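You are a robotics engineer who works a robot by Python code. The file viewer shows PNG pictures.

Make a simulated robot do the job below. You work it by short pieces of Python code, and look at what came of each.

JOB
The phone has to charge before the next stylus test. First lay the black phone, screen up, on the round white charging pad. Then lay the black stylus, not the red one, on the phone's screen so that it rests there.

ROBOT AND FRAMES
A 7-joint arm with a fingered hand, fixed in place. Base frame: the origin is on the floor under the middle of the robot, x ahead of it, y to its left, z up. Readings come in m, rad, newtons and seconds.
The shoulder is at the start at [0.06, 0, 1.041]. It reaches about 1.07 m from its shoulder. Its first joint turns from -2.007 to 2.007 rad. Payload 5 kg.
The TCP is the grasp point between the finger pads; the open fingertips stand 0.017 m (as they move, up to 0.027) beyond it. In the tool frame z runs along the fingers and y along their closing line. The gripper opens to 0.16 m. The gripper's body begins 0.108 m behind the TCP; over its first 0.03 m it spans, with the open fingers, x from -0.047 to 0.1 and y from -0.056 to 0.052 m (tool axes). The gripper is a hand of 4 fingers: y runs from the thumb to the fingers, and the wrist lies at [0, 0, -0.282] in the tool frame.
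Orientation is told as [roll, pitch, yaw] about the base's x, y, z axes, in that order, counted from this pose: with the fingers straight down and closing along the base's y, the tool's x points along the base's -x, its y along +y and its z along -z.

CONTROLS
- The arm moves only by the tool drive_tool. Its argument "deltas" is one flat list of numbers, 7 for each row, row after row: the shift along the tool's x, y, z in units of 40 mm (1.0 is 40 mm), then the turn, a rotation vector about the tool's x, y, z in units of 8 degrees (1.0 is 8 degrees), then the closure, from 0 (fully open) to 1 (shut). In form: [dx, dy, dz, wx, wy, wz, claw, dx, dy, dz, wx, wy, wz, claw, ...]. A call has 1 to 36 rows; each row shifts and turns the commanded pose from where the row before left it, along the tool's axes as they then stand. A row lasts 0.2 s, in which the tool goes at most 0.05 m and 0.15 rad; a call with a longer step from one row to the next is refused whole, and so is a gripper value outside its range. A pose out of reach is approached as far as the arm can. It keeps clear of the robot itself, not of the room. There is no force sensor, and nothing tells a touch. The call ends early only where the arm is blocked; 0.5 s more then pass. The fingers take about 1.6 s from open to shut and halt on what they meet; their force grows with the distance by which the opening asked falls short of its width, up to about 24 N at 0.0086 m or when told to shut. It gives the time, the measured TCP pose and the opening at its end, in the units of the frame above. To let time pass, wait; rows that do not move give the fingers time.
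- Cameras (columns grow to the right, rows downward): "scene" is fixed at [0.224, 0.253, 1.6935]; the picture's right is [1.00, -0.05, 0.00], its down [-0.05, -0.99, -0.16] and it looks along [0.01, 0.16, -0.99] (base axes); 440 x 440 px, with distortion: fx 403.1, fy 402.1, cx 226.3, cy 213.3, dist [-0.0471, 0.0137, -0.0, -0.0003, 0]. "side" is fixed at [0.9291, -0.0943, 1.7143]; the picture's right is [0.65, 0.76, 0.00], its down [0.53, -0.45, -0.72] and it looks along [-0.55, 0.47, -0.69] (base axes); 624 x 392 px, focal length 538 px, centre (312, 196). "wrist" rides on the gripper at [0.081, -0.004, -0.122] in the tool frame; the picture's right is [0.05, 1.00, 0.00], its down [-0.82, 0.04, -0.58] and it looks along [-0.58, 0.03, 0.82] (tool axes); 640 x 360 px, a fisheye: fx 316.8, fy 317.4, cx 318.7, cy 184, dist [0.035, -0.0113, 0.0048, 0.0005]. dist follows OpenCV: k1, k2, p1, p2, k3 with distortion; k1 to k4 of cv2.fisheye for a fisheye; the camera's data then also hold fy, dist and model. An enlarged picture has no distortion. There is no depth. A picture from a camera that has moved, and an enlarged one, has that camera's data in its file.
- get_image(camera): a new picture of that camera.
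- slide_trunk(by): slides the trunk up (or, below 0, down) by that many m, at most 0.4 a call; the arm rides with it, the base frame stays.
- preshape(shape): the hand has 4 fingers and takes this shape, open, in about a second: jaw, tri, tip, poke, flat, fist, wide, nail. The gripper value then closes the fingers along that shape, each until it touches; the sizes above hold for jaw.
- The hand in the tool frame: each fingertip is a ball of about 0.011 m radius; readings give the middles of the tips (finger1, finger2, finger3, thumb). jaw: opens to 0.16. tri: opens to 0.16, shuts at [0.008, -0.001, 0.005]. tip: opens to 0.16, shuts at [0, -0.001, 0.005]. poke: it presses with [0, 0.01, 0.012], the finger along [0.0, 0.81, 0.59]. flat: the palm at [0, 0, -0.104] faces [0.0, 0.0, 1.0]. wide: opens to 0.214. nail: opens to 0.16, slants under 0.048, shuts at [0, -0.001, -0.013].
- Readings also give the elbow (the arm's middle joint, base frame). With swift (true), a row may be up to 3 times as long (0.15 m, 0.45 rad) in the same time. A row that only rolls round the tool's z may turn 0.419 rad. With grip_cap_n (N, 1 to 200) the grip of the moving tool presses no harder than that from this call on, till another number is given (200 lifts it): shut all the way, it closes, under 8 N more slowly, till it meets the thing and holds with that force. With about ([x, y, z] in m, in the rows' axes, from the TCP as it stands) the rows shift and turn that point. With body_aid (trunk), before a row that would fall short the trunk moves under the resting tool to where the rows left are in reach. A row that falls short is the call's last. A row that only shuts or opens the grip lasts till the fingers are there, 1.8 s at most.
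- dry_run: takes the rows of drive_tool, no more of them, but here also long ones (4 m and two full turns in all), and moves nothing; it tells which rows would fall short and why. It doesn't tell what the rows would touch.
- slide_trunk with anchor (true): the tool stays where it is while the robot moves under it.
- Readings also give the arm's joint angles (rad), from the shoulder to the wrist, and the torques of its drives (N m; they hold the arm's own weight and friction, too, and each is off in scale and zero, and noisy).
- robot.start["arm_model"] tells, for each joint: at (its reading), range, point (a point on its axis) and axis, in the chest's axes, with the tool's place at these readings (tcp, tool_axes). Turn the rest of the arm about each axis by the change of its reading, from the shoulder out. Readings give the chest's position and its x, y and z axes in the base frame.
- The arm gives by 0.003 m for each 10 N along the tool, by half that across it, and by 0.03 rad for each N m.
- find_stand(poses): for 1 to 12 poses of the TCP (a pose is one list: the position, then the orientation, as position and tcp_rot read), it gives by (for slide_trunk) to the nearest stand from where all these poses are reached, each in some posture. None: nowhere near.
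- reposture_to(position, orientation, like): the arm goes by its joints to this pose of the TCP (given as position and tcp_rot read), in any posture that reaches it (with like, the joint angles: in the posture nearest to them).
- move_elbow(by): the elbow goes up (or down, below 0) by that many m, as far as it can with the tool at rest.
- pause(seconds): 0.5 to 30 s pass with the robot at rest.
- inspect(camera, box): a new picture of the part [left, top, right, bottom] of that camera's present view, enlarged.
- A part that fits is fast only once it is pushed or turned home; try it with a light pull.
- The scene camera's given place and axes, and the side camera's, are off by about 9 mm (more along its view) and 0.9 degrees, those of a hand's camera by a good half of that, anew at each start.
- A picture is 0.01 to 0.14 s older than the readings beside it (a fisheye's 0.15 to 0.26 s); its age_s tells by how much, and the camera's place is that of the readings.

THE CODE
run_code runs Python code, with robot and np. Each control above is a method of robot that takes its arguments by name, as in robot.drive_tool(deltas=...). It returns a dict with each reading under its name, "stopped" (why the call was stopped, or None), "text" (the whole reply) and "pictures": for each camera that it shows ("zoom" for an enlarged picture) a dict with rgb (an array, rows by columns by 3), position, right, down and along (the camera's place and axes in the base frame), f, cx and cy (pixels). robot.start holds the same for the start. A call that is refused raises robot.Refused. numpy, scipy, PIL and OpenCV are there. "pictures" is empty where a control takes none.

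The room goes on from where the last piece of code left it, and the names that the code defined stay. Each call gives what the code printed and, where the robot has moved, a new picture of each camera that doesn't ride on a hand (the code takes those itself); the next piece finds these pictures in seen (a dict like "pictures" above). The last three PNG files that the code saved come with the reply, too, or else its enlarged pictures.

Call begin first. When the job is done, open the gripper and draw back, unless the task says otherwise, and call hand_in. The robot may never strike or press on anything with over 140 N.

Request:
begin()

```text
The code runs in /workdir/runs/start0.
clock: 0.0
position: [-0.039, 0.5347, 0.9939]
tcp_rot: [0.0, -0.001, 0.0]
finger_gap: 0.1601
shape: jaw
fingertips: [[0.0309, 0.0905, 0.0069], [0.0002, 0.0898, 0.0069], [-0.0304, 0.0902, 0.0069], [-0.0004, -0.0916, 0.0043]]
joint angles: [-1.395, 0.367, 0.454, 1.634, -0.569, 1.396, -0.08]
joint torques: [-0.14, -24.56, 2.67, -15.85, -0.05, -0.02, 0.47]
elbow: [0.073, 0.1723, 1.3876]
trunk travel left (down, up): [-0.65, 0.34]
chest position: [0.0001, 0.0007, 1.0406]
chest axes: [[1.0, 0.0, 0.0], [0.0, 1.0, -0.0002], [0.0, 0.0002, 1.0]]
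at 0 s; pictures: scene, side
```

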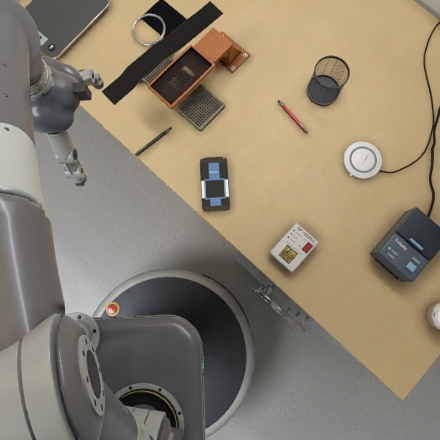

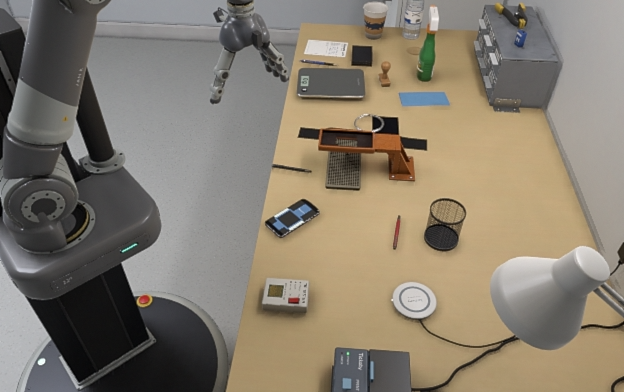

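```python
print({k:v for k,v in robot.start.items() if k not in ('pictures',)})
from PIL import Image
import cv2
def sv(p,name):
    Image.fromarray(np.asarray(p['rgb']).astype(np.uint8)).save(name)
z1=robot.inspect(camera='scene',box=[175,140,265,230]);z2=robot.inspect(camera='side',box=[250,150,350,250]); z3=robot.inspect(camera='scene',box=[115,100,195,180])
for z,n in ((z1,'a'),(z2,'b'),(z3,'c')):
    p=z['pictures']['zoom']; sv(p,n+'.png'); print({k:v for k,v in p.items() if k!='rgb'}, p['rgb'].shape)
```

```text
{'stopped': None, 'text': 'clock: 0.0\nposition: [-0.039, 0.5347, 0.9939]\ntcp_rot: [0.0, -0.001, 0.0]\nfinger_gap: 0.1601\nshape: jaw\nfingertips: [[0.0309, 0.0905, 0.0069], [0.0002, 0.0898, 0.0069], [-0.0304, 0.0902, 0.0069], [-0.0004, -0.0916, 0.0043]]\njoint angles: [-1.395, 0.367, 0.454, 1.634, -0.569, 1.396, -0.08]\njoint torques: [-0.14, -24.56, 2.67, -15.85, -0.05, -0.02, 0.47]\nelbow: [0.073, 0.1723, 1.3876]\ntrunk travel left (down, up): [-0.65, 0.34]\nchest position: [0.0001, 0.0007, 1.0406]\nchest axes: [[1.0, 0.0, 0.0], [0.0, 1.0, -0.0002], [0.0, 0.0002, 1.0]]', 'clock': 0.0, 'position': [-0.039, 0.5347, 0.9939], 'tcp_rot': [0.0, -0.001, 0.0], 'finger_gap': 0.1601, 'shape': 'jaw', 'fingertips': [[0.0309, 0.0905, 0.0069], [0.0002, 0.0898, 0.0069], [-0.0304, 0.0902, 0.0069], [-0.0004, -0.0916, 0.0043]], 'joint angles': [-1.395, 0.367, 0.454, 1.634, -0.569, 1.396, -0.08], 'joint torques': [-0.14, -24.56, 2.67, -15.85, -0.05, -0.02, 0.47], 'elbow': [0.073, 0.1723, 1.3876], 'trunk travel left (down, up)': [-0.65, 0.34], 'chest position': [0.0001, 0.0007, 1.0406], 'chest axes': [[1.0, 0.0, 0.0], [0.0, 1.0, -0.0002], [0.0, 0.0002, 1.0]], 'arm_model': {'at': [-1.39522, 0.36722, 0.45431, 1.63345, -0.56845, 1.39626, -0.07976], 'range': [[-1.95477, 1.95477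], [-0.31416, 2.70526], [-2.56563, 2.56563], [0.03491, 2.56563], [-2.86234, 2.86234], [-2.86234, 2.86234], [-3.00197, 3.00197]], 'point': [[0.06, -0.0002, -0.0999], [0.06, -0.0002, 0.0001], [0.0673, 0.0408, 0.1084], [0.073, 0.1721, 0.3484], [0.0384, 0.2988, 0.3367], [-0.0388, 0.5337, 0.2351], [-0.0388, 0.5337, 0.1651]], 'axis': [[0.0, 0.0002, -1.0], [-0.9846, 0.1747, 0.0001], [0.0627, 0.3532, 0.9334], [-0.9563, -0.2463, 0.1575], [-0.2889, 0.8787, -0.3801], [-0.8632, 0.0691, -0.5001], [-0.0001, 0.0003, -1.0]], 'slides': [False, False, False, False, False, False, False], 'tcp': [-0.0388, 0.5338, -0.0467], 'tool_axes': [[-1.0, 0.0, 0.0001], [0.0, 1.0, 0.0003], [-0.0001, 0.0003, -1.0]]}}
{'position': array([0.224 , 0.253 , 1.6935]), 'right': array([ 0.9988, -0.0481,  0.    ]), 'down': array([-0.0475, -0.9859, -0.1605]), 'along': array([ 0.0077,  0.1603, -0.987 ]), 'f': 1961.4, 'cx': 250.6, 'cy': 358.3, 'age_s': 0.108} (440, 440, 3)
{'position': array([ 0.9291, -0.0943,  1.7143]), 'right': array([0.6488, 0.7609, 0.    ]), 'down': array([ 0.528 , -0.4502, -0.7201]), 'along': array([-0.548 ,  0.4672, -0.6939]), 'f': 2110.9, 'cx': 359.0, 'cy': 180.3, 'age_s': 0.104} (392, 624, 3)
{'position': array([0.224 , 0.253 , 1.6935]), 'right': array([ 0.9988, -0.0481,  0.    ]), 'down': array([-0.0475, -0.9859, -0.1605]), 'along': array([ 0.0077,  0.1603, -0.987 ]), 'f': 2189.2, 'cx': 609.3, 'cy': 621.2, 'age_s': 0.108} (440, 440, 3)
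at 0 s; pictures: a.png, b.png, c.png
```

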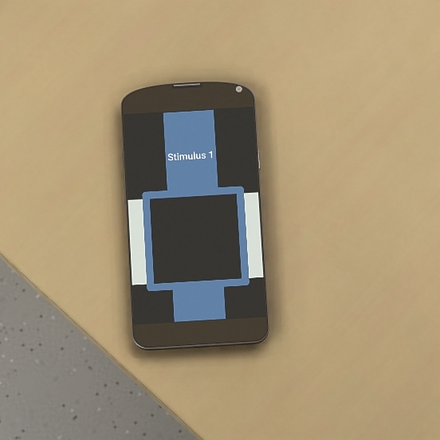

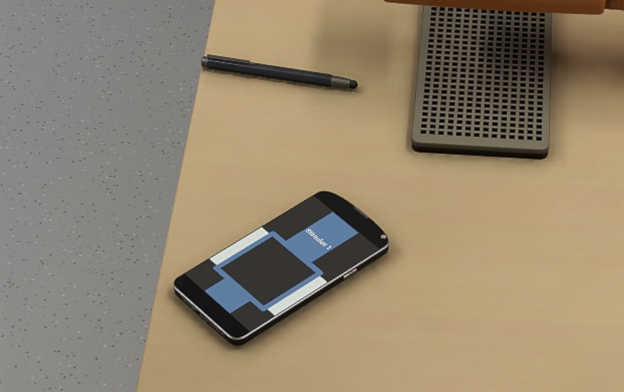

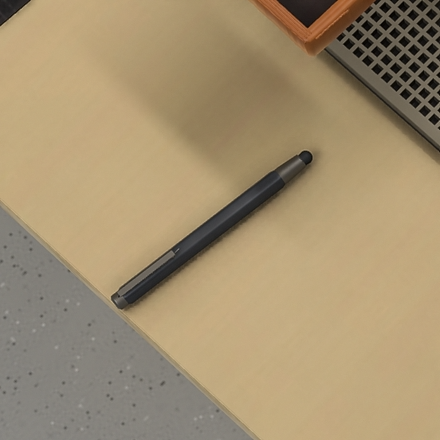

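```python
Z={}
Z['ph_s']=z1['pictures']['zoom'];Z['ph_d']=z2['pictures']['zoom'];Z['st_s']=z3['pictures']['zoom']
Z['pad_s']=robot.inspect(camera='scene',box=[325,120,405,200])['pictures']['zoom']
Z['pad_d']=robot.inspect(camera='side',box=[360,265,470,335])['pictures']['zoom']
w=robot.get_image(camera='wrist')['pictures']['wrist']
sv(Z['pad_s'],'a.png');sv(Z['pad_d'],'b.png');sv(w,'c.png')
print({k:v for k,v in w.items() if k!='rgb'})
print({k:v for k,v in robot.start['pictures']['scene'].items() if k!='rgb'})
```

```text
{'position': array([-0.1194,  0.5316,  1.1175]), 'right': array([-5.010e-02,  9.988e-01,  5.000e-04]), 'down': array([0.8156, 0.0406, 0.5771]), 'along': array([ 0.5764,  0.0293, -0.8167]), 'f': 316.8, 'cx': 318.7, 'cy': 184.0, 'fy': 317.4, 'dist': array([ 0.035 , -0.0113,  0.0048,  0.0005]), 'model': 'fisheye', 'age_s': 0.17}
{'position': array([0.224 , 0.253 , 1.6935]), 'right': array([ 0.9988, -0.0481,  0.    ]), 'down': array([-0.0475, -0.9859, -0.1605]), 'along': array([ 0.0077,  0.1603, -0.987 ]), 'f': 403.1, 'cx': 226.3, 'cy': 213.3, 'fy': 402.1, 'dist': array([-0.0471,  0.0137, -0.    , -0.0003,  0.    ]), 'model': 'radial', 'age_s': 0.108}
at 0 s; pictures: a.png, b.png, c.png
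```

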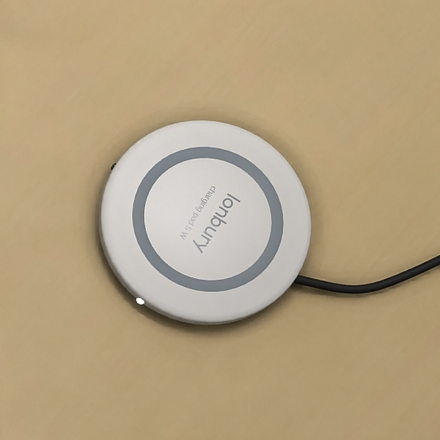

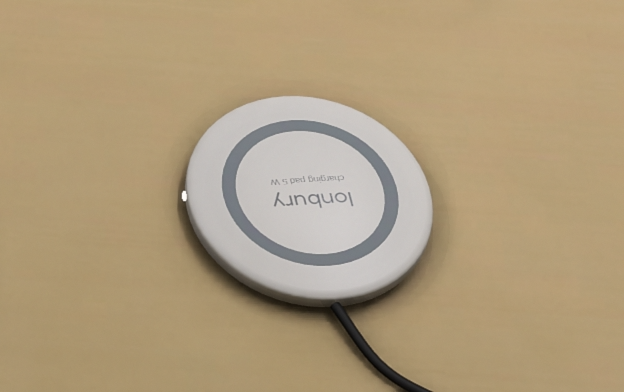

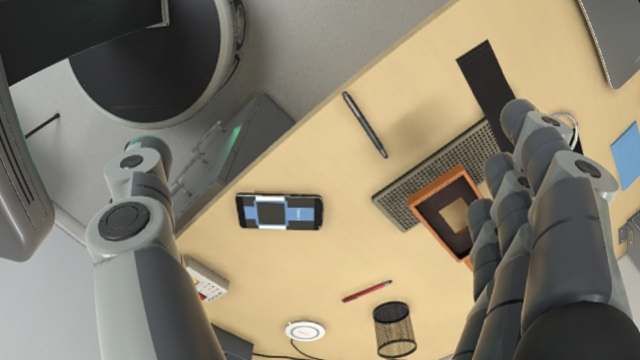

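```python
from scipy.spatial.transform import Rotation as Ro
def ray(p,u,v):
    fx=p['f'];fy=p.get('fy',fx)
    K=np.array([[fx,0,p['cx']],[0,fy,p['cy']],[0,0,1.]])
    pt=np.array([[[u,v]]],float)
    if p.get('model')=='fisheye': x,y=cv2.fisheye.undistortPoints(pt,K,np.array(p['dist'],float).reshape(4,1))[0,0]
    elif 'dist' in p: x,y=cv2.undistortPoints(pt,K,np.array(p['dist'],float))[0,0]
    else: x,y=(u-p['cx'])/fx,(v-p['cy'])/fy
    d=np.array(p['along'])+x*np.array(p['right'])+y*np.array(p['down'])
    return np.array(p['position'],float),d/np.linalg.norm(d)
def proj(p,X):
    fx=p['f'];fy=p.get('fy',fx)
    K=np.array([[fx,0,p['cx']],[0,fy,p['cy']],[0,0,1.]])
    X=np.atleast_2d(X)-np.array(p['position'])
    Xc=np.stack([X@p['right'],X@p['down'],X@p['along']],1)
    if p.get('model')=='fisheye': return cv2.fisheye.projectPoints(Xc.reshape(-1,1,3),np.zeros(3),np.zeros(3),K,np.array(p['dist'],float).reshape(4,1))[0].reshape(-1,2)
    return cv2.projectPoints(Xc,np.zeros(3),np.zeros(3),K,np.array(p.get('dist',np.zeros(5)),float))[0].reshape(-1,2)
def tri(*obs):
    A=np.zeros((3,3));b=np.zeros(3);rs=[ray(*o) for o in obs]
    for o,d in rs:
        M=np.eye(3)-np.outer(d,d);A+=M;b+=M@o
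    X=np.linalg.solve(A,b)
    return X.round(4),[round(float(np.linalg.norm(np.cross(X-o,d))),4) for o,d in rs]
def onz(p,u,v,z):
    o,d=ray(p,u,v);return o+d*(z-o[2])/d[2]
W0=w
print('cam dot',tri((Z['ph_s'],239,89),(Z['ph_d'],383.5,237.5)))
print('phone c',tri((Z['ph_s'],195.5,238),(Z['ph_d'],268,270.5)), tri((Z['ph_s'],195.5,238),(Z['ph_d'],268,270.5),(w,271,213)))
print('sty tip',tri((Z['st_s'],306,157),(Z['ph_d'],353,85)),tri((Z['st_s'],306,157),(Z['ph_d'],353,85),(w,385,155)))
print('sty end',tri((Z['st_s'],116,302),(Z['ph_d'],203,62)),tri((Z['st_s'],116,302),(Z['ph_d'],203,62),(w,344,93)))
print('pad',tri((Z['pad_s'],207,219),(Z['pad_d'],310,192)),tri((Z['pad_s'],207,219),(Z['pad_d'],310,192),(w,305,329)))
print('led',tri((Z['pad_s'],140,300),(Z['pad_d'],184,196)))
```

```text
cam dot (array([0.2291, 0.5315, 0.7633]), [0.0071, 0.0071])
phone c (array([0.2045, 0.4579, 0.763 ]), [0.0071, 0.0071]) (array([0.1998, 0.4667, 0.7486]), [0.0074, 0.0112, 0.0074])
sty tip (array([0.1032, 0.6135, 0.7609]), [0.0076, 0.0076]) (array([0.0938, 0.6269, 0.7428]), [0.0099, 0.0111, 0.0074])
sty end (array([0.0173, 0.5507, 0.7599]), [0.0078, 0.0078]) (array([0.0077, 0.5621, 0.7432]), [0.0087, 0.0115, 0.0072])
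pad (array([0.5619, 0.5128, 0.7648]), [0.0064, 0.0064]) (array([0.5614, 0.5249, 0.7469]), [0.01, 0.011, 0.009])
led (array([0.5303, 0.4784, 0.7597]), [0.0068, 0.0068])
at 0 s; pictures: none, as the robot has not moved
```

```python
R0=np.diag([-1.,1,-1])
def Rof(rpy): return Ro.from_euler('xyz',rpy).as_matrix()@R0
def rpyof(R): return Ro.from_matrix(R@R0).as_euler('xyz')
def Ryaw(d): return Rof([0,0,np.radians(d)])
S={'r':robot.start,'claw':0.0}
def cur():
    r=S['r'];return np.array(r['position'],float),Rof(r['tcp_rot'])
def mkrows(p0,Ra,p1,Rb,claw,step=0.03,astep=0.11):
    rv=Ro.from_matrix(Ra.T@Rb).as_rotvec();d=np.array(p1)-p0
    n=max(1,int(np.ceil(max(np.linalg.norm(d)/step,np.linalg.norm(rv)/astep))))
    rows=[];R=Ra.copy()
    for i in range(n):
        rows.append(list(R.T@(d/n)/0.04)+list(rv/n/np.radians(8))+[claw])
        R=R@Ro.from_rotvec(rv/n).as_matrix()
    return rows
def rep(r):
    print('t',r['clock'],'pos',r['position'],'rot',np.degrees(r['tcp_rot']).round(1),'gap',r['finger_gap'],'stop',r['stopped'],'\n  q',r['joint angles'],'tau',r['joint torques'],'elb',r['elbow'])
def drive(rows,quiet=False,**kw):
    for i in range(0,len(rows),36):
        r=robot.drive_tool(deltas=[float(x) for row in rows[i:i+36] for x in row],**kw)
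        S['r']=r;S['claw']=rows[min(len(rows),i+36)-1][6]
        if r['stopped']: break
    if not quiet or r['stopped']: rep(r)
    return r
def go(p=None,R=None,claw=None,step=0.03,astep=0.11,dry=False,quiet=False,**kw):
    p0,Ra=cur()
    p=p0 if p is None else np.array(p,float);R=Ra if R is None else R
    rows=mkrows(p0,Ra,p,R,S['claw'] if claw is None else claw,step,astep)
    if dry:
        r=robot.dry_run(deltas=[float(x) for row in rows for x in row]);print(r['text']);return r
    return drive(rows,quiet,**kw)
WP={}
def wr(name,fn=None):
    r=robot.get_image(camera='wrist');p=r['pictures']['wrist'];p['tcp']=cur();WP[name]=p
    if fn: sv(p,fn)
    return p
W0['tcp']=cur();WP['w0']=W0
go([0.12,0.46,1.0],Ryaw(0),dry=True)
r=go([0.12,0.46,1.0],Ryaw(0))
print(r['text'])
wr('w1','a.png')
```

```text
every row is in reach
fingertips at the last pose, as now bent (base frame): [[0.09, 0.55, 0.993], [0.12, 0.55, 0.993], [0.15, 0.55, 0.993], [0.12, 0.368, 0.996]]
t 1.7 pos [0.1196, 0.4609, 1.0007] rot [0.1 0.1 0. ] gap 0.1601 stop None 
  q [-1.089, 0.148, 0.38, 1.883, -0.428, 1.319, -0.45] tau [-0.06, -18.94, 1.2, -16.28, -0.05, 0.13, 0.5] elb [0.0911, 0.0909, 1.4189]
clock: 1.7
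position: [0.1196, 0.4609, 1.0007]
tcp_rot: [0.002, 0.001, 0.0]
finger_gap: 0.1601
shape: jaw
fingertips: [[0.03, 0.0906, 0.0061], [0.0006, 0.0895, 0.0062], [-0.0302, 0.0898, 0.0062], [-0.0004, -0.0916, 0.0043]]
joint angles: [-1.089, 0.148, 0.38, 1.883, -0.428, 1.319, -0.45]
joint torques: [-0.06, -18.94, 1.2, -16.28, -0.05, 0.13, 0.5]
elbow: [0.0911, 0.0909, 1.4189]
joints allow a turn about the tool's z of: [3.491, -2.618]
trunk travel left (down, up): [-0.65, 0.34]
chest position: [0.0, 0.0007, 1.0406]
chest axes: [[1.0, 0.0, 0.0001], [0.0, 1.0, -0.0003], [-0.0001, 0.0003, 1.0]]
at 2 s; pictures: scene, side, a.png
```

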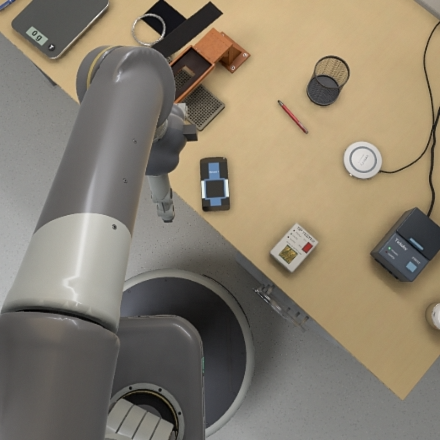

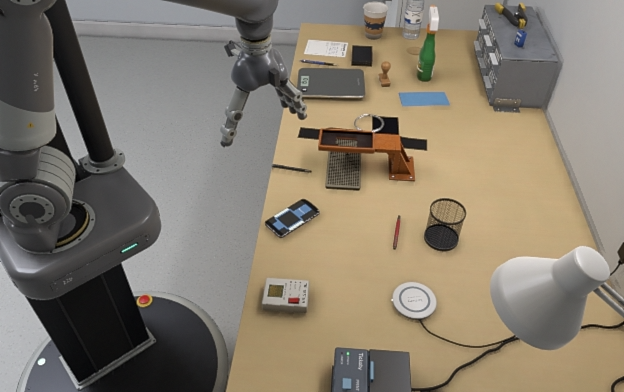

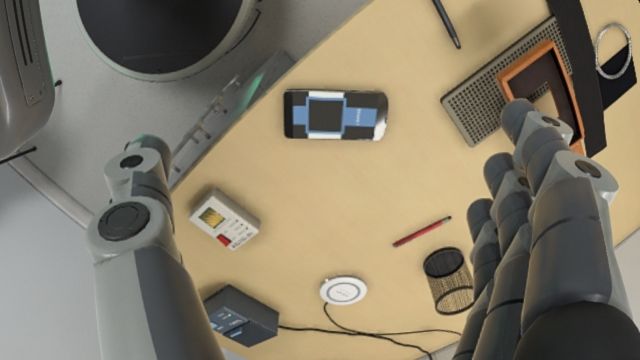

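```python
go([0.22,0.44,0.93],Ryaw(0)); wr('w2','a.png')
go([0.25,0.44,0.96],Ryaw(45)); wr('w3','b.png')
go([0.22,0.44,0.93],Ryaw(90)); wr('w4','c.png')
```

```text
t 3.2 pos [0.221, 0.4371, 0.9299] rot [0.  0.1 0. ] gap 0.1601 stop None 
  q [-0.946, 0.234, 0.304, 1.974, -0.384, 1.108, -0.579] tau [-0.21, -19.95, 1.18, -14.46, -0.06, -0.09, 0.48] elb [0.1252, 0.1084, 1.409]
t 5.3 pos [0.25, 0.4425, 0.9605] rot [ 0.2 -0.1 45.1] gap 0.1601 stop None 
  q [-0.81, 0.236, 0.401, 1.89, -0.436, 1.215, -1.442] tau [-0.85, -19.99, 1.71, -15.46, -0.04, -0.06, 0.51] elb [0.136, 0.103, 1.4103]
t 7.3 pos [0.2199, 0.4378, 0.9303] rot [-0.3  0.3 89.7] gap 0.1601 stop None 
  q [-0.799, 0.25, 0.482, 1.967, -0.457, 1.127, -2.089] tau [0.0, -20.21, 1.97, -14.25, 0.15, 0.14, 0.54] elb [0.1347, 0.1068, 1.4072]
at 7 s; pictures: scene, side, a.png, b.png, c.png
```

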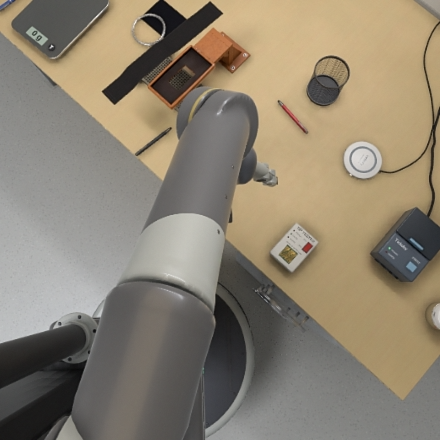

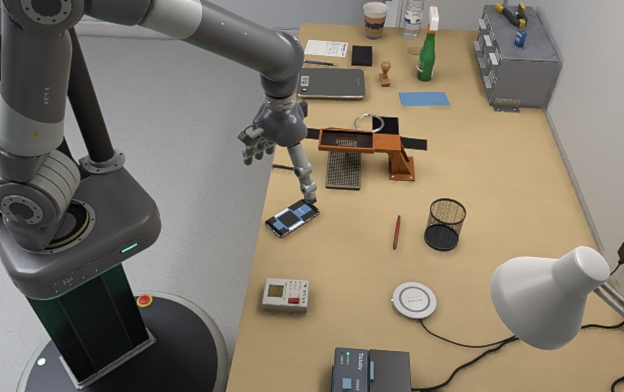

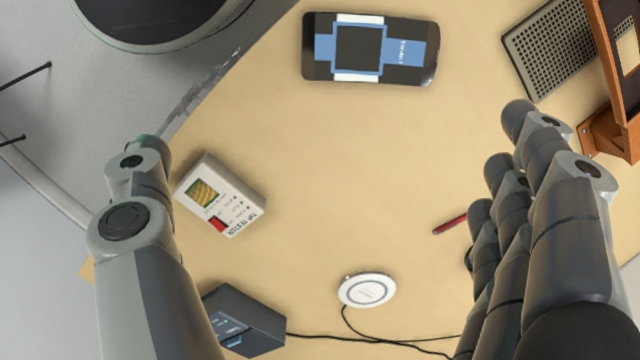

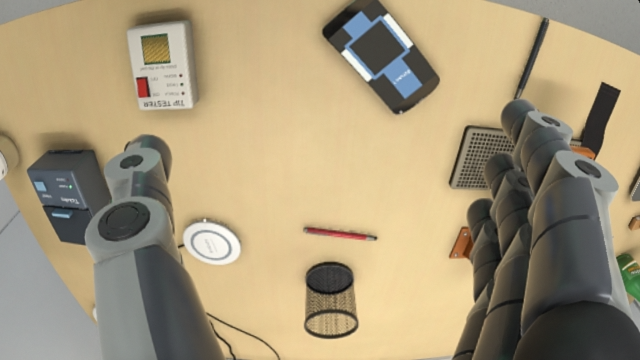

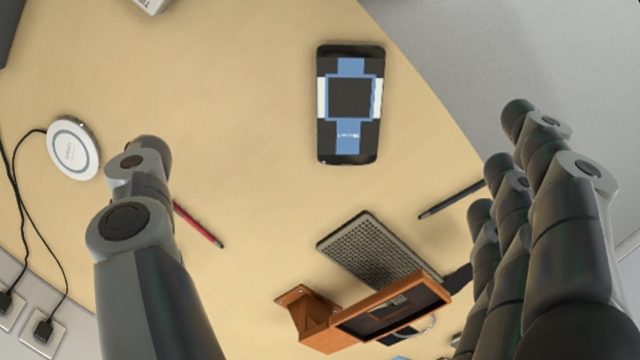

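```python
from scipy.optimize import least_squares
def ortho(p,c,half,res=0.0005,ang=0):
    n=int(half/res);g=np.arange(-n,n+1)*res
    xx,yy=np.meshgrid(g,-g)
    ca,sa=np.cos(ang),np.sin(ang)
    X=np.stack([c[0]+ca*xx-sa*yy,c[1]+sa*xx+ca*yy,np.full_like(xx,c[2])],-1).reshape(-1,3)
    uv=proj(p,X).reshape(2*n+1,2*n+1,2).astype(np.float32)
    return cv2.remap(np.asarray(p['rgb']).astype(np.uint8),uv[...,0],uv[...,1],cv2.INTER_CUBIC)
SC=robot.start['pictures']['scene'];SD=robot.start['pictures']['side']
obs={'ph':{'w0':(271,213),'w1':(325.5,115),'w2':(358,48),'w3':(377,47),'w4':(350,97)},
'pad':{'w0':(305,329),'w1':(344,290),'w2':(367,290),'w3':(211,243),'w4':(71,151)},
'tt':{'w1':(211,217),'w2':(202,193),'w3':(156,49)},
'stip':{'w0':(385,155),'w1':(458,45),'w4':(421,216)}}
for k,o in obs.items(): print(k,tri(*[(WP[n],*uv) for n,uv in o.items()]))
X,_=tri(*[(WP[n],*uv) for n,uv in obs['ph'].items()])
ims=[ortho(WP[n],X,0.08) for n in ['w0','w1','w2','w3','w4']]+[ortho(Z['ph_s'],X,0.08)]
Image.fromarray(np.vstack([np.hstack(ims[:3]),np.hstack(ims[3:])])).save('a.png')
```

```text
ph (array([0.1922, 0.4705, 0.752 ]), [0.0054, 0.0034, 0.0037, 0.0025, 0.0099])
pad (array([0.5525, 0.5329, 0.7502]), [0.001, 0.0014, 0.0028, 0.0033, 0.004])
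tt (array([0.3539, 0.3094, 0.7743]), [0.0002, 0.0023, 0.0025])
stip (array([0.083 , 0.6248, 0.7512]), [0.0072, 0.005, 0.0117])
at 7 s; pictures: a.png
```

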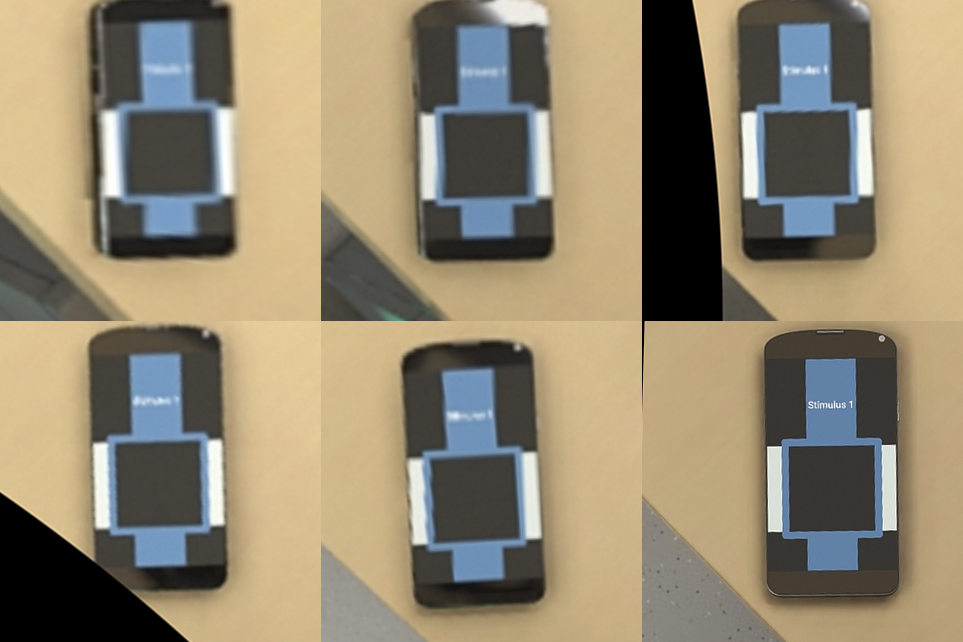

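```python
r=robot.get_image(camera='wrist');print(r['text']);p=r['pictures']['wrist']
print({k:v for k,v in p.items() if k!='rgb'});print({k:v for k,v in WP['w4'].items() if k!='rgb'})
Image.fromarray(np.hstack([ortho(WP['w4'],X,0.08),ortho(p,X,0.08)])).save('a.png')
```

```text
taken
{'position': array([0.2229, 0.3584, 1.0536]), 'right': array([-0.9988, -0.0485, -0.0046]), 'down': array([-0.0424,  0.82  ,  0.5707]), 'along': array([-0.0238,  0.5702, -0.8212]), 'f': 316.8, 'cx': 318.7, 'cy': 184.0, 'fy': 317.4, 'dist': array([ 0.035 , -0.0113,  0.0048,  0.0005]), 'model': 'fisheye', 'age_s': 0.19}
{'position': array([0.2229, 0.3584, 1.0536]), 'right': array([-0.9988, -0.0485, -0.0046]), 'down': array([-0.0424,  0.82  ,  0.5707]), 'along': array([-0.0238,  0.5702, -0.8212]), 'f': 316.8, 'cx': 318.7, 'cy': 184.0, 'fy': 317.4, 'dist': array([ 0.035 , -0.0113,  0.0048,  0.0005]), 'model': 'fisheye', 'age_s': 0.19, 'tcp': (array([0.2199, 0.4378, 0.9303]), array([[-0.00479622, -0.99997067,  0.00597112],
       [-0.9999705 ,  0.00476022, -0.00602856],
       [ 0.00599996, -0.00599986, -0.999964  ]]))}
at 7 s; pictures: a.png
```

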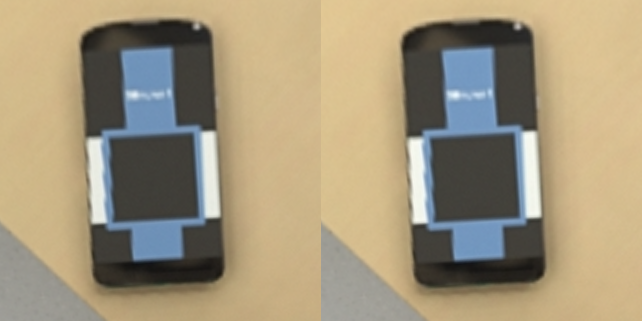

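```python
r=robot.pause(seconds=1.0);S['r']=r;rep(r)
p=wr('w4b')
Image.fromarray(np.hstack([ortho(WP['w4'],X,0.08),ortho(p,X,0.08)])).save('a.png')
```

```text
t 8.3 pos [0.22, 0.438, 0.9305] rot [-0.3  0.4 89.6] gap 0.1601 stop None 
  q [-0.799, 0.25, 0.482, 1.967, -0.456, 1.127, -2.086] tau [0.0, -19.81, 1.96, -14.66, 0.03, 0.19, 0.46] elb [0.1347, 0.1068, 1.4072]
at 8 s; pictures: scene, side, a.png
```

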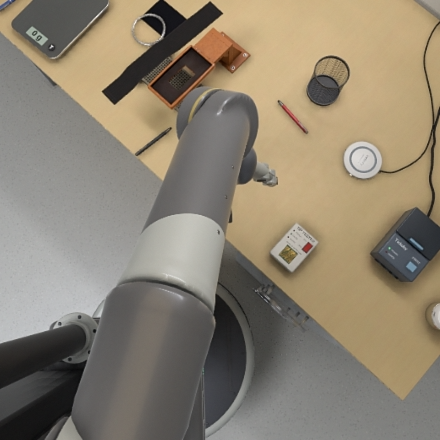

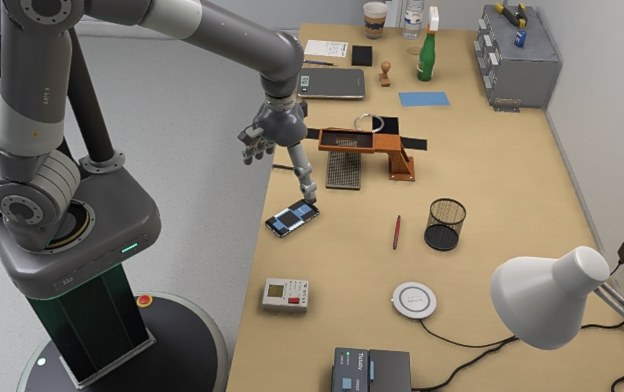

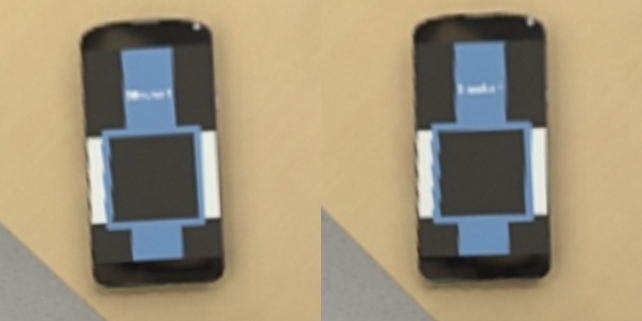

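```python
def wr(name,fn=None,wait=0.7):
    if wait: S['r']=robot.pause(seconds=wait)
    r=robot.get_image(camera='wrist');p=r['pictures']['wrist'];p['tcp']=cur();WP[name]=p
    if fn: sv(p,fn)
    return p
for k in ['w1','w2','w3','w4']: WP.pop(k)
go([0.17,0.45,0.92],Ryaw(110),quiet=True); wr('v1')
go([0.33,0.45,0.95],Ryaw(90),quiet=True); wr('v2')
go([0.30,0.47,0.95],Ryaw(45),quiet=True); wr('v3')
go([0.45,0.5,0.93],Ryaw(0),quiet=True); wr('v4')
go([0.17,0.48,0.93],Ryaw(0),quiet=True); wr('v5')
go([0.22,0.48,0.95],Ryaw(-45),quiet=True); wr('v6')
go([0.22,0.48,0.93],Ryaw(-90)); wr('v7')
def mont(names,fn):
    ims=[np.asarray(WP[n]['rgb']).astype(np.uint8) for n in names]
    if len(ims)%2: ims.append(ims[0]*0)
    Image.fromarray(np.vstack([np.hstack(ims[i:i+2]) for i in range(0,len(ims),2)])).save(fn)
mont(['w4b','v1','v2','v3'],'a.png');mont(['v4','v5','v6','v7'],'b.png')
```

```text
t 25.4 pos [0.2207, 0.48, 0.9287] rot [ -0.1  -0.1 -89.9] gap 0.1601 stop None 
  q [-1.269, 0.316, -0.026, 1.845, -0.304, 1.152, 0.922] tau [-0.35, -23.64, -0.37, -15.45, -0.2, 0.12, 0.45] elb [0.1073, 0.1491, 1.3966]
at 26 s; pictures: scene, side, a.png, b.png
```

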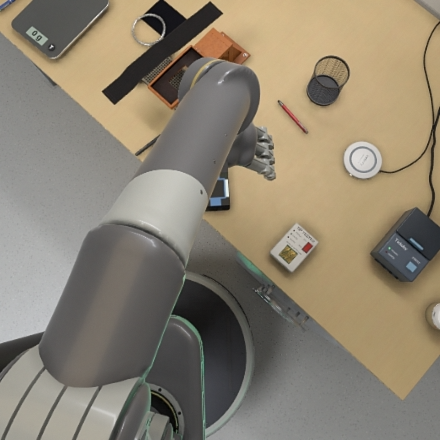

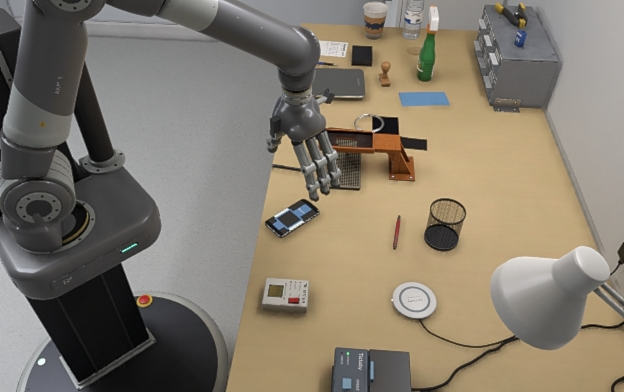

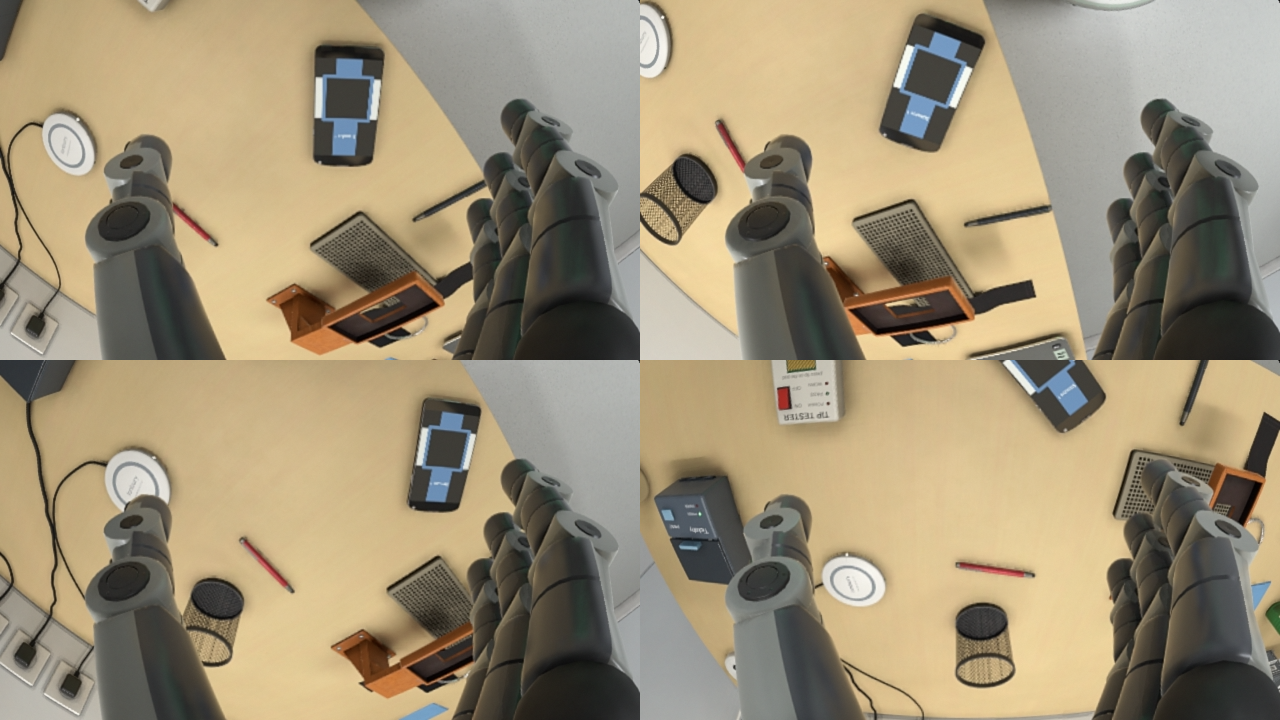

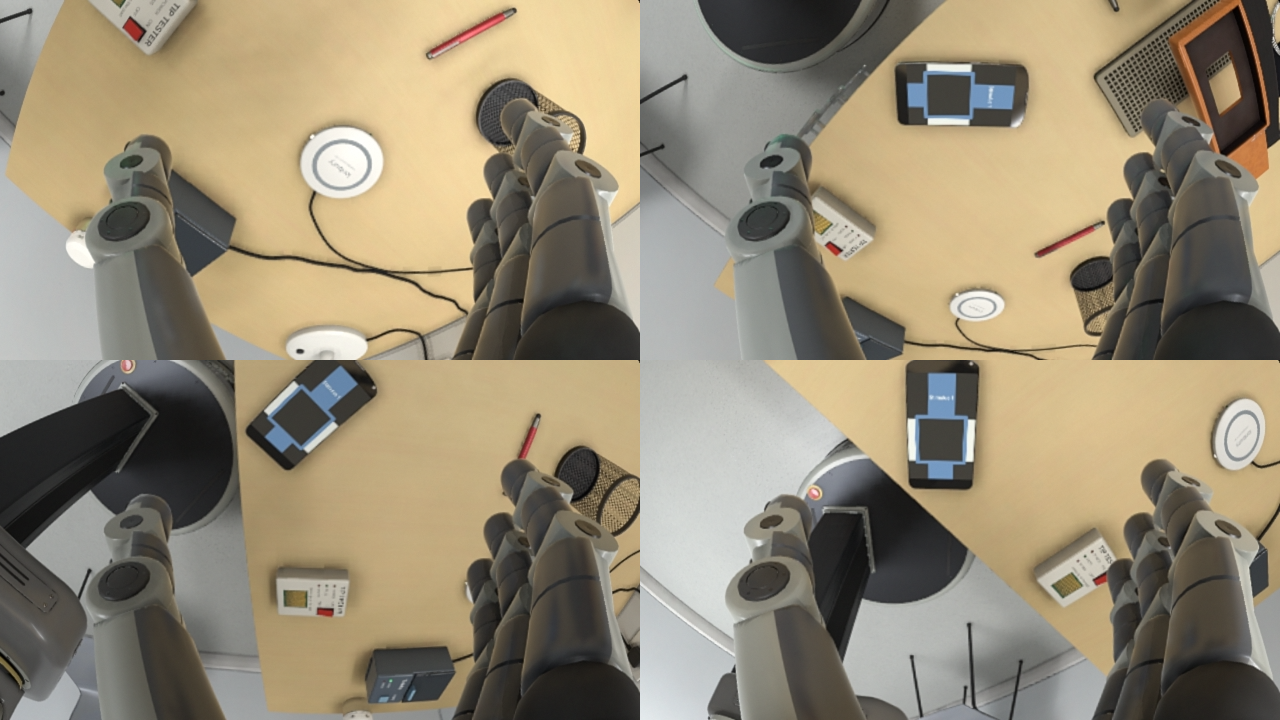

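```python
import copy
def corr(p,x):
    # x: 3 shifts, 3 rotations in camera axes
    q=dict(p);C=np.stack([p['right'],p['down'],p['along']],1).astype(float)
    u,_,vt=np.linalg.svd(C);C=u@vt
    q['position']=np.array(p['position'])+C@x[:3]
    C2=C@Ro.from_rotvec(x[3:]).as_matrix()
    q['right'],q['down'],q['along']=C2.T
    return q
man={'ph':{'w0':(271,213),'w4b':(348,98),'v1':(292,78),'v2':(446,88),'v5':(309,95),'v6':(301,58),'v7':(301,80),'SC':(215.5,189),'SD':(288.5,219)},
'pad':{'w0':(305,329),'w4b':(68,143),'v3':(213,220),'v4':(342,162),'v5':(337,306),'v7':(599,74),'SC':(363,160),'SD':(415,299.5)},
'tt':{'v6':(297,235),'v7':(429,224),'v5':(186,207),'SC':(288.5,254),'SD':(276,291)},
'stip':{'w0':(385,155),'w4b':(415,218),'v1':(327,223),'v3':(543,63),'SC':(170,129),'SD':(310,171)},
'rtip':{'w0':(391,281),'w4b':(215,244),'v2':(292,230),'v3':(393,215),'v4':(513,10),'v5':(462,223),'v6':(538,55),'SC':(279.5,101.5),'SD':(399,216)},
'rend':{'w0':(343,300),'v1':(79,121),'v2':(241,179),'v3':(317,205),'v4':(428,56),'v5':(396,254),'SC':(307,132),'SD':(395,248)},
'gridc':{'w4b':(361,212),'v1':(274,201),'v2':(437,196),'v5':(455,75),'v3':(493,91)},
}
del man['gridc']
CAM=dict(WP);CAM['SC']=SC;CAM['SD']=SD
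def which(n): return {'SC':1,'SD':2}.get(n,0)
def ba(ob,wts=None):
    ks=list(ob)
    X0=np.concatenate([tri(*[(CAM[n],*uv) for n,uv in ob[k].items()])[0] for k in ks])
    def f(x):
        res=[];cc={}
        for i,k in enumerate(ks):
            for n,uv in ob[k].items():
                if n not in cc: cc[n]=corr(CAM[n],x[6*which(n):6*which(n)+6])
                res+=list((proj(cc[n],x[18+3*i:21+3*i])[0]-uv)/(wts or {}).get(k,1.0))
        sig=np.array([.003]*3+[.006]*3+([.006]*3+[.01]*3)*2)
        return np.concatenate([res,x[:18]/sig])
    s=least_squares(f,np.concatenate([np.zeros(18),X0]),loss='soft_l1',x_scale=0.001)
    print('rms',np.sqrt(np.mean(s.fun[:-18]**2)));print(s.x[:18].reshape(3,6).round(4))
    P={k:s.x[18+3*i:21+3*i] for i,k in enumerate(ks)}
    cov=np.linalg.inv(s.jac.T@s.jac);sd=np.sqrt(np.diag(cov))
    for i,k in enumerate(ks): print(k,P[k].round(4),sd[18+3*i:21+3*i].round(4))
    return s.x[:18].reshape(3,6),P
CX,P=ba(man)
def cam(n): return corr(CAM[n],CX[which(n)])
rows=[]
for k in man:
    ims=[ortho(cam(n),P[k],0.04) for n in man[k]]
    rows.append(np.hstack(ims+[ims[0]*0]*(9-len(ims))))
Image.fromarray(np.vstack(rows)).save('a.png')
```

```text
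rms 1.6432228663164006
[[-0.0058  0.0045  0.0005  0.004  -0.0031  0.003 ]
 [-0.0019 -0.0009  0.0022  0.0011 -0.0087 -0.003 ]
 [ 0.0024 -0.      0.0022  0.0023  0.0063 -0.002 ]]
ph [0.1977 0.4678 0.7535] [0.0005 0.0005 0.0037]
pad [0.5586 0.5257 0.7482] [0.0016 0.001  0.004 ]
tt [0.3598 0.3056 0.7673] [0.0015 0.0016 0.0041]
stip [0.0927 0.6265 0.7479] [0.001  0.0012 0.0038]
rtip [0.3648 0.6862 0.7489] [0.0009 0.0012 0.0037]
rend [0.4291 0.602  0.7477] [0.0009 0.0011 0.0038]
at 26 s; pictures: a.png
```

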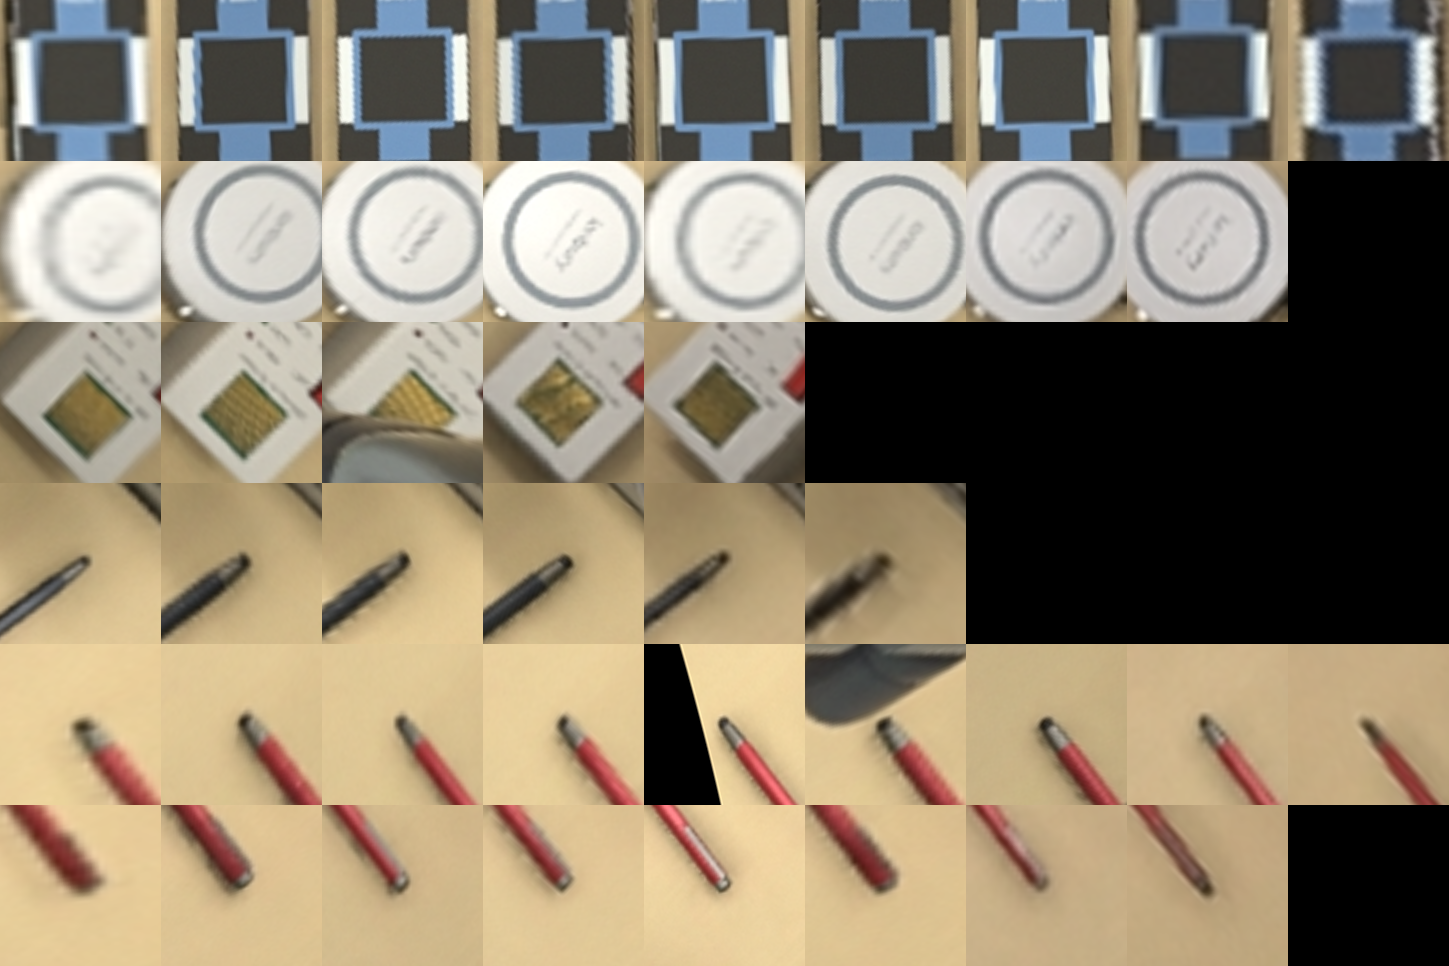

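```python
CAM.update({'Sph':Z['ph_s'],'Dph':Z['ph_d'],'Sst':Z['st_s'],'Spad':Z['pad_s'],'Dpad':Z['pad_d']})
def which(n): return {'S':1,'D':2}.get(n[0],0) if n not in('SD',) else 2
def gray(a): 
    return cv2.GaussianBlur(cv2.cvtColor(a,cv2.COLOR_RGB2GRAY).astype(np.float32),(0,0),1.5)
def match(ref,n,X,half,srch=0.012,res=0.0004):
    T=gray(ortho(cam(ref),X,half,res));I=gray(ortho(cam(n),X,half+srch,res))
    m=cv2.matchTemplate(I,T,cv2.TM_CCOEFF_NORMED);j,i=np.unravel_index(m.argmax(),m.shape)
    sub=lambda a,b,c:0.5*(a-c)/(a-2*b+c)
    di=dj=0
    if 0<i<m.shape[1]-1 and 0<j<m.shape[0]-1: di=sub(*m[j,i-1:i+2]);dj=sub(*m[j-1:j+2,i])
    c=(m.shape[0]-1)/2
    return proj(cam(n),X+np.array([(i+di-c)*res,-(j+dj-c)*res,0]))[0],m.max()
P['phB']=P['ph']+[0,0.04,0]
P['phC']=P['ph']+[0,-0.027,0]
spec={'ph':('Sph',0.027,['w0','w4b','v1','v2','v5','v6','v7','Sph','Dph']),
'phB':('Sph',0.02,['w0','w4b','v1','v2','v5','v7','Sph','Dph']),
'pad':('Spad',0.035,['w0','w4b','v3','v4','v5','v7','Spad','Dpad']),
'tt':('v6',0.025,['v6','v7','SC','SD']),
'stip':('Sst',0.012,['w0','w4b','v1','v3','Sst','Dph']),
'rtip':('v3',0.012,['w0','w4b','v2','v3','v6','SC','SD']),
'rend':('v3',0.012,['w0','v1','v2','v3','v4','v5','SC','SD'])}
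P['pad']=onz(cam('Spad'),207,219,0.752)
for it in range(3):
    ob={}
    for k,(ref,h,ns) in spec.items():
        ob[k]={}
        for n in ns:
            uv,s=match(ref,n,P[k],h)
            if s>0.6: ob[k][n]=uv
            else: print('drop',k,n,s)
    CX,P=ba(ob)
for k in ob: print(k,{n:(proj(cam(n),P[k])[0]-uv).round(1).tolist() for n,uv in ob[k].items()})
```

```text
rms 0.345479410810564
[[-0.0059  0.0044  0.0015  0.0052 -0.0015  0.0047]
 [-0.0008  0.0001  0.0004  0.0011 -0.0087 -0.0055]
 [ 0.0026 -0.0011  0.0011  0.0022  0.006  -0.005 ]]
ph [0.1986 0.4668 0.7531] [0.0004 0.0004 0.0036]
phB [0.1984 0.5068 0.7532] [0.0004 0.0004 0.0036]
pad [0.5586 0.5252 0.7538] [0.0011 0.0009 0.0039]
tt [0.3556 0.3102 0.7718] [0.0012 0.0013 0.0039]
stip [0.0929 0.6257 0.7477] [0.0008 0.0009 0.0038]
rtip [0.3644 0.6855 0.7489] [0.001  0.0014 0.004 ]
rend [0.4281 0.6009 0.7476] [0.0009 0.001  0.0039]
rms 0.34474823806464744
[[-0.0059  0.0043  0.0015  0.0052 -0.0016  0.0048]
 [-0.0008  0.0001  0.0004  0.0011 -0.0087 -0.0055]
 [ 0.0027 -0.001   0.0011  0.0022  0.0059 -0.0049]]
ph [0.1987 0.4667 0.753 ] [0.0004 0.0004 0.0036]
phB [0.1984 0.5068 0.7531] [0.0004 0.0004 0.0036]
pad [0.5585 0.5252 0.7537] [0.0011 0.0009 0.0039]
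tt [0.3549 0.3104 0.7717] [0.0012 0.0013 0.0039]
stip [0.0929 0.6258 0.7476] [0.0008 0.0009 0.0038]
rtip [0.3647 0.6853 0.7489] [0.001  0.0014 0.004 ]
rend [0.4281 0.6    0.7476] [0.0009 0.001  0.0039]
rms 0.34303887555913576
[[-0.0059  0.0043  0.0015  0.0052 -0.0016  0.0047]
 [-0.0008  0.0001  0.0003  0.0011 -0.0087 -0.0055]
 [ 0.0028 -0.0009  0.0011  0.0023  0.0059 -0.0049]]
ph [0.1988 0.4667 0.753 ] [0.0004 0.0004 0.0036]
phB [0.1984 0.5067 0.7531] [0.0004 0.0004 0.0036]
pad [0.5585 0.5253 0.7537] [0.0011 0.0009 0.0039]
tt [0.3542 0.3107 0.7718] [0.0012 0.0013 0.0039]
stip [0.0928 0.6259 0.7476] [0.0008 0.0009 0.0038]
rtip [0.3649 0.6852 0.7489] [0.001  0.0014 0.004 ]
rend [0.428  0.5991 0.7475] [0.0009 0.001  0.0039]
ph {'w0': [0.1, -0.1], 'w4b': [0.8, 0.5], 'v1': [0.1, -0.2], 'v2': [-0.6, 0.4], 'v5': [-0.1, 0.2], 'v6': [-0.6, -0.2], 'v7': [0.4, 0.1], 'Sph': [0.1, 0.1], 'Dph': [-0.0, 0.0]}
phB {'w0': [0.1, 0.0], 'w4b': [0.8, 0.5], 'v1': [0.1, -0.1], 'v2': [-0.5, 0.4], 'v5': [-0.1, 0.1], 'v7': [0.3, 0.0], 'Sph': [0.0, 0.1], 'Dph': [-0.1, 0.1]}
pad {'w0': [0.5, -0.2], 'w4b': [1.0, -0.1], 'v3': [-0.7, -0.4], 'v4': [-0.6, 0.2], 'v5': [0.1, 0.2], 'v7': [0.7, 0.0], 'Spad': [-0.1, -0.1], 'Dpad': [0.1, -0.0]}
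tt {'v6': [-0.2, -0.3], 'v7': [0.1, 0.2], 'SC': [0.1, 0.1], 'SD': [0.4, -0.1]}
stip {'w0': [-0.6, -0.0], 'w4b': [0.1, 0.1], 'v1': [-0.3, -0.3], 'v3': [-0.0, -0.3], 'Sst': [-0.1, -0.2], 'Dph': [0.1, -0.1]}
rtip {'w0': [0.3, 0.1], 'w4b': [0.6, 0.1], 'v2': [-0.2, 0.0], 'v3': [-0.2, 0.0], 'v6': [0.2, 0.0], 'SC': [0.1, 0.4], 'SD': [-0.5, 0.3]}
rend {'w0': [0.2, -0.9], 'v1': [-0.6, -0.0], 'v2': [-0.5, 0.7], 'v3': [-0.4, -0.4], 'v4': [0.3, -0.3], 'v5': [-0.3, -0.2], 'SC': [0.2, 0.2], 'SD': [-0.2, -0.2]}
at 26 s; pictures: none, as the robot has not moved
```

```python
def grid(p,c,half,res,step=0.01,ang=0):
    im=ortho(p,c,half,res,ang).copy();n=int(half/res)
    for k in range(-int(half/step),int(half/step)+1):
        q=int(round(n+k*step/res));L=14 if k%5==0 else 6
        for a,b in(((q,0),(q,L)),((0,q),(L,q)),((q,2*n),(q,2*n-L)),((2*n,q),(2*n-L,q))): cv2.line(im,a,b,(255,0,0),1)
    cv2.drawMarker(im,(n,n),(0,255,0),cv2.MARKER_CROSS,10,1)
    return im
a=grid(cam('Sph'),[0.2,0.475,0.753],0.08,0.00025);b=grid(cam('Sst'),[0.05,0.595,0.7476],0.08,0.00025)
Image.fromarray(np.hstack([a,b])).save('a.png')
zz=robot.inspect(camera='side',box=[258,190,328,244])['pictures']['zoom'];CAM['Dph2']=zz
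Image.fromarray(zz['rgb']).resize((zz['rgb'].shape[1]*2,zz['rgb'].shape[0]*2),Image.LANCZOS).save('b.png')
Image.fromarray(grid(cam('Spad'),P['pad'],0.08,0.00025)).save('c.png')
```

```text
at 26 s; pictures: a.png, b.png, c.png
```

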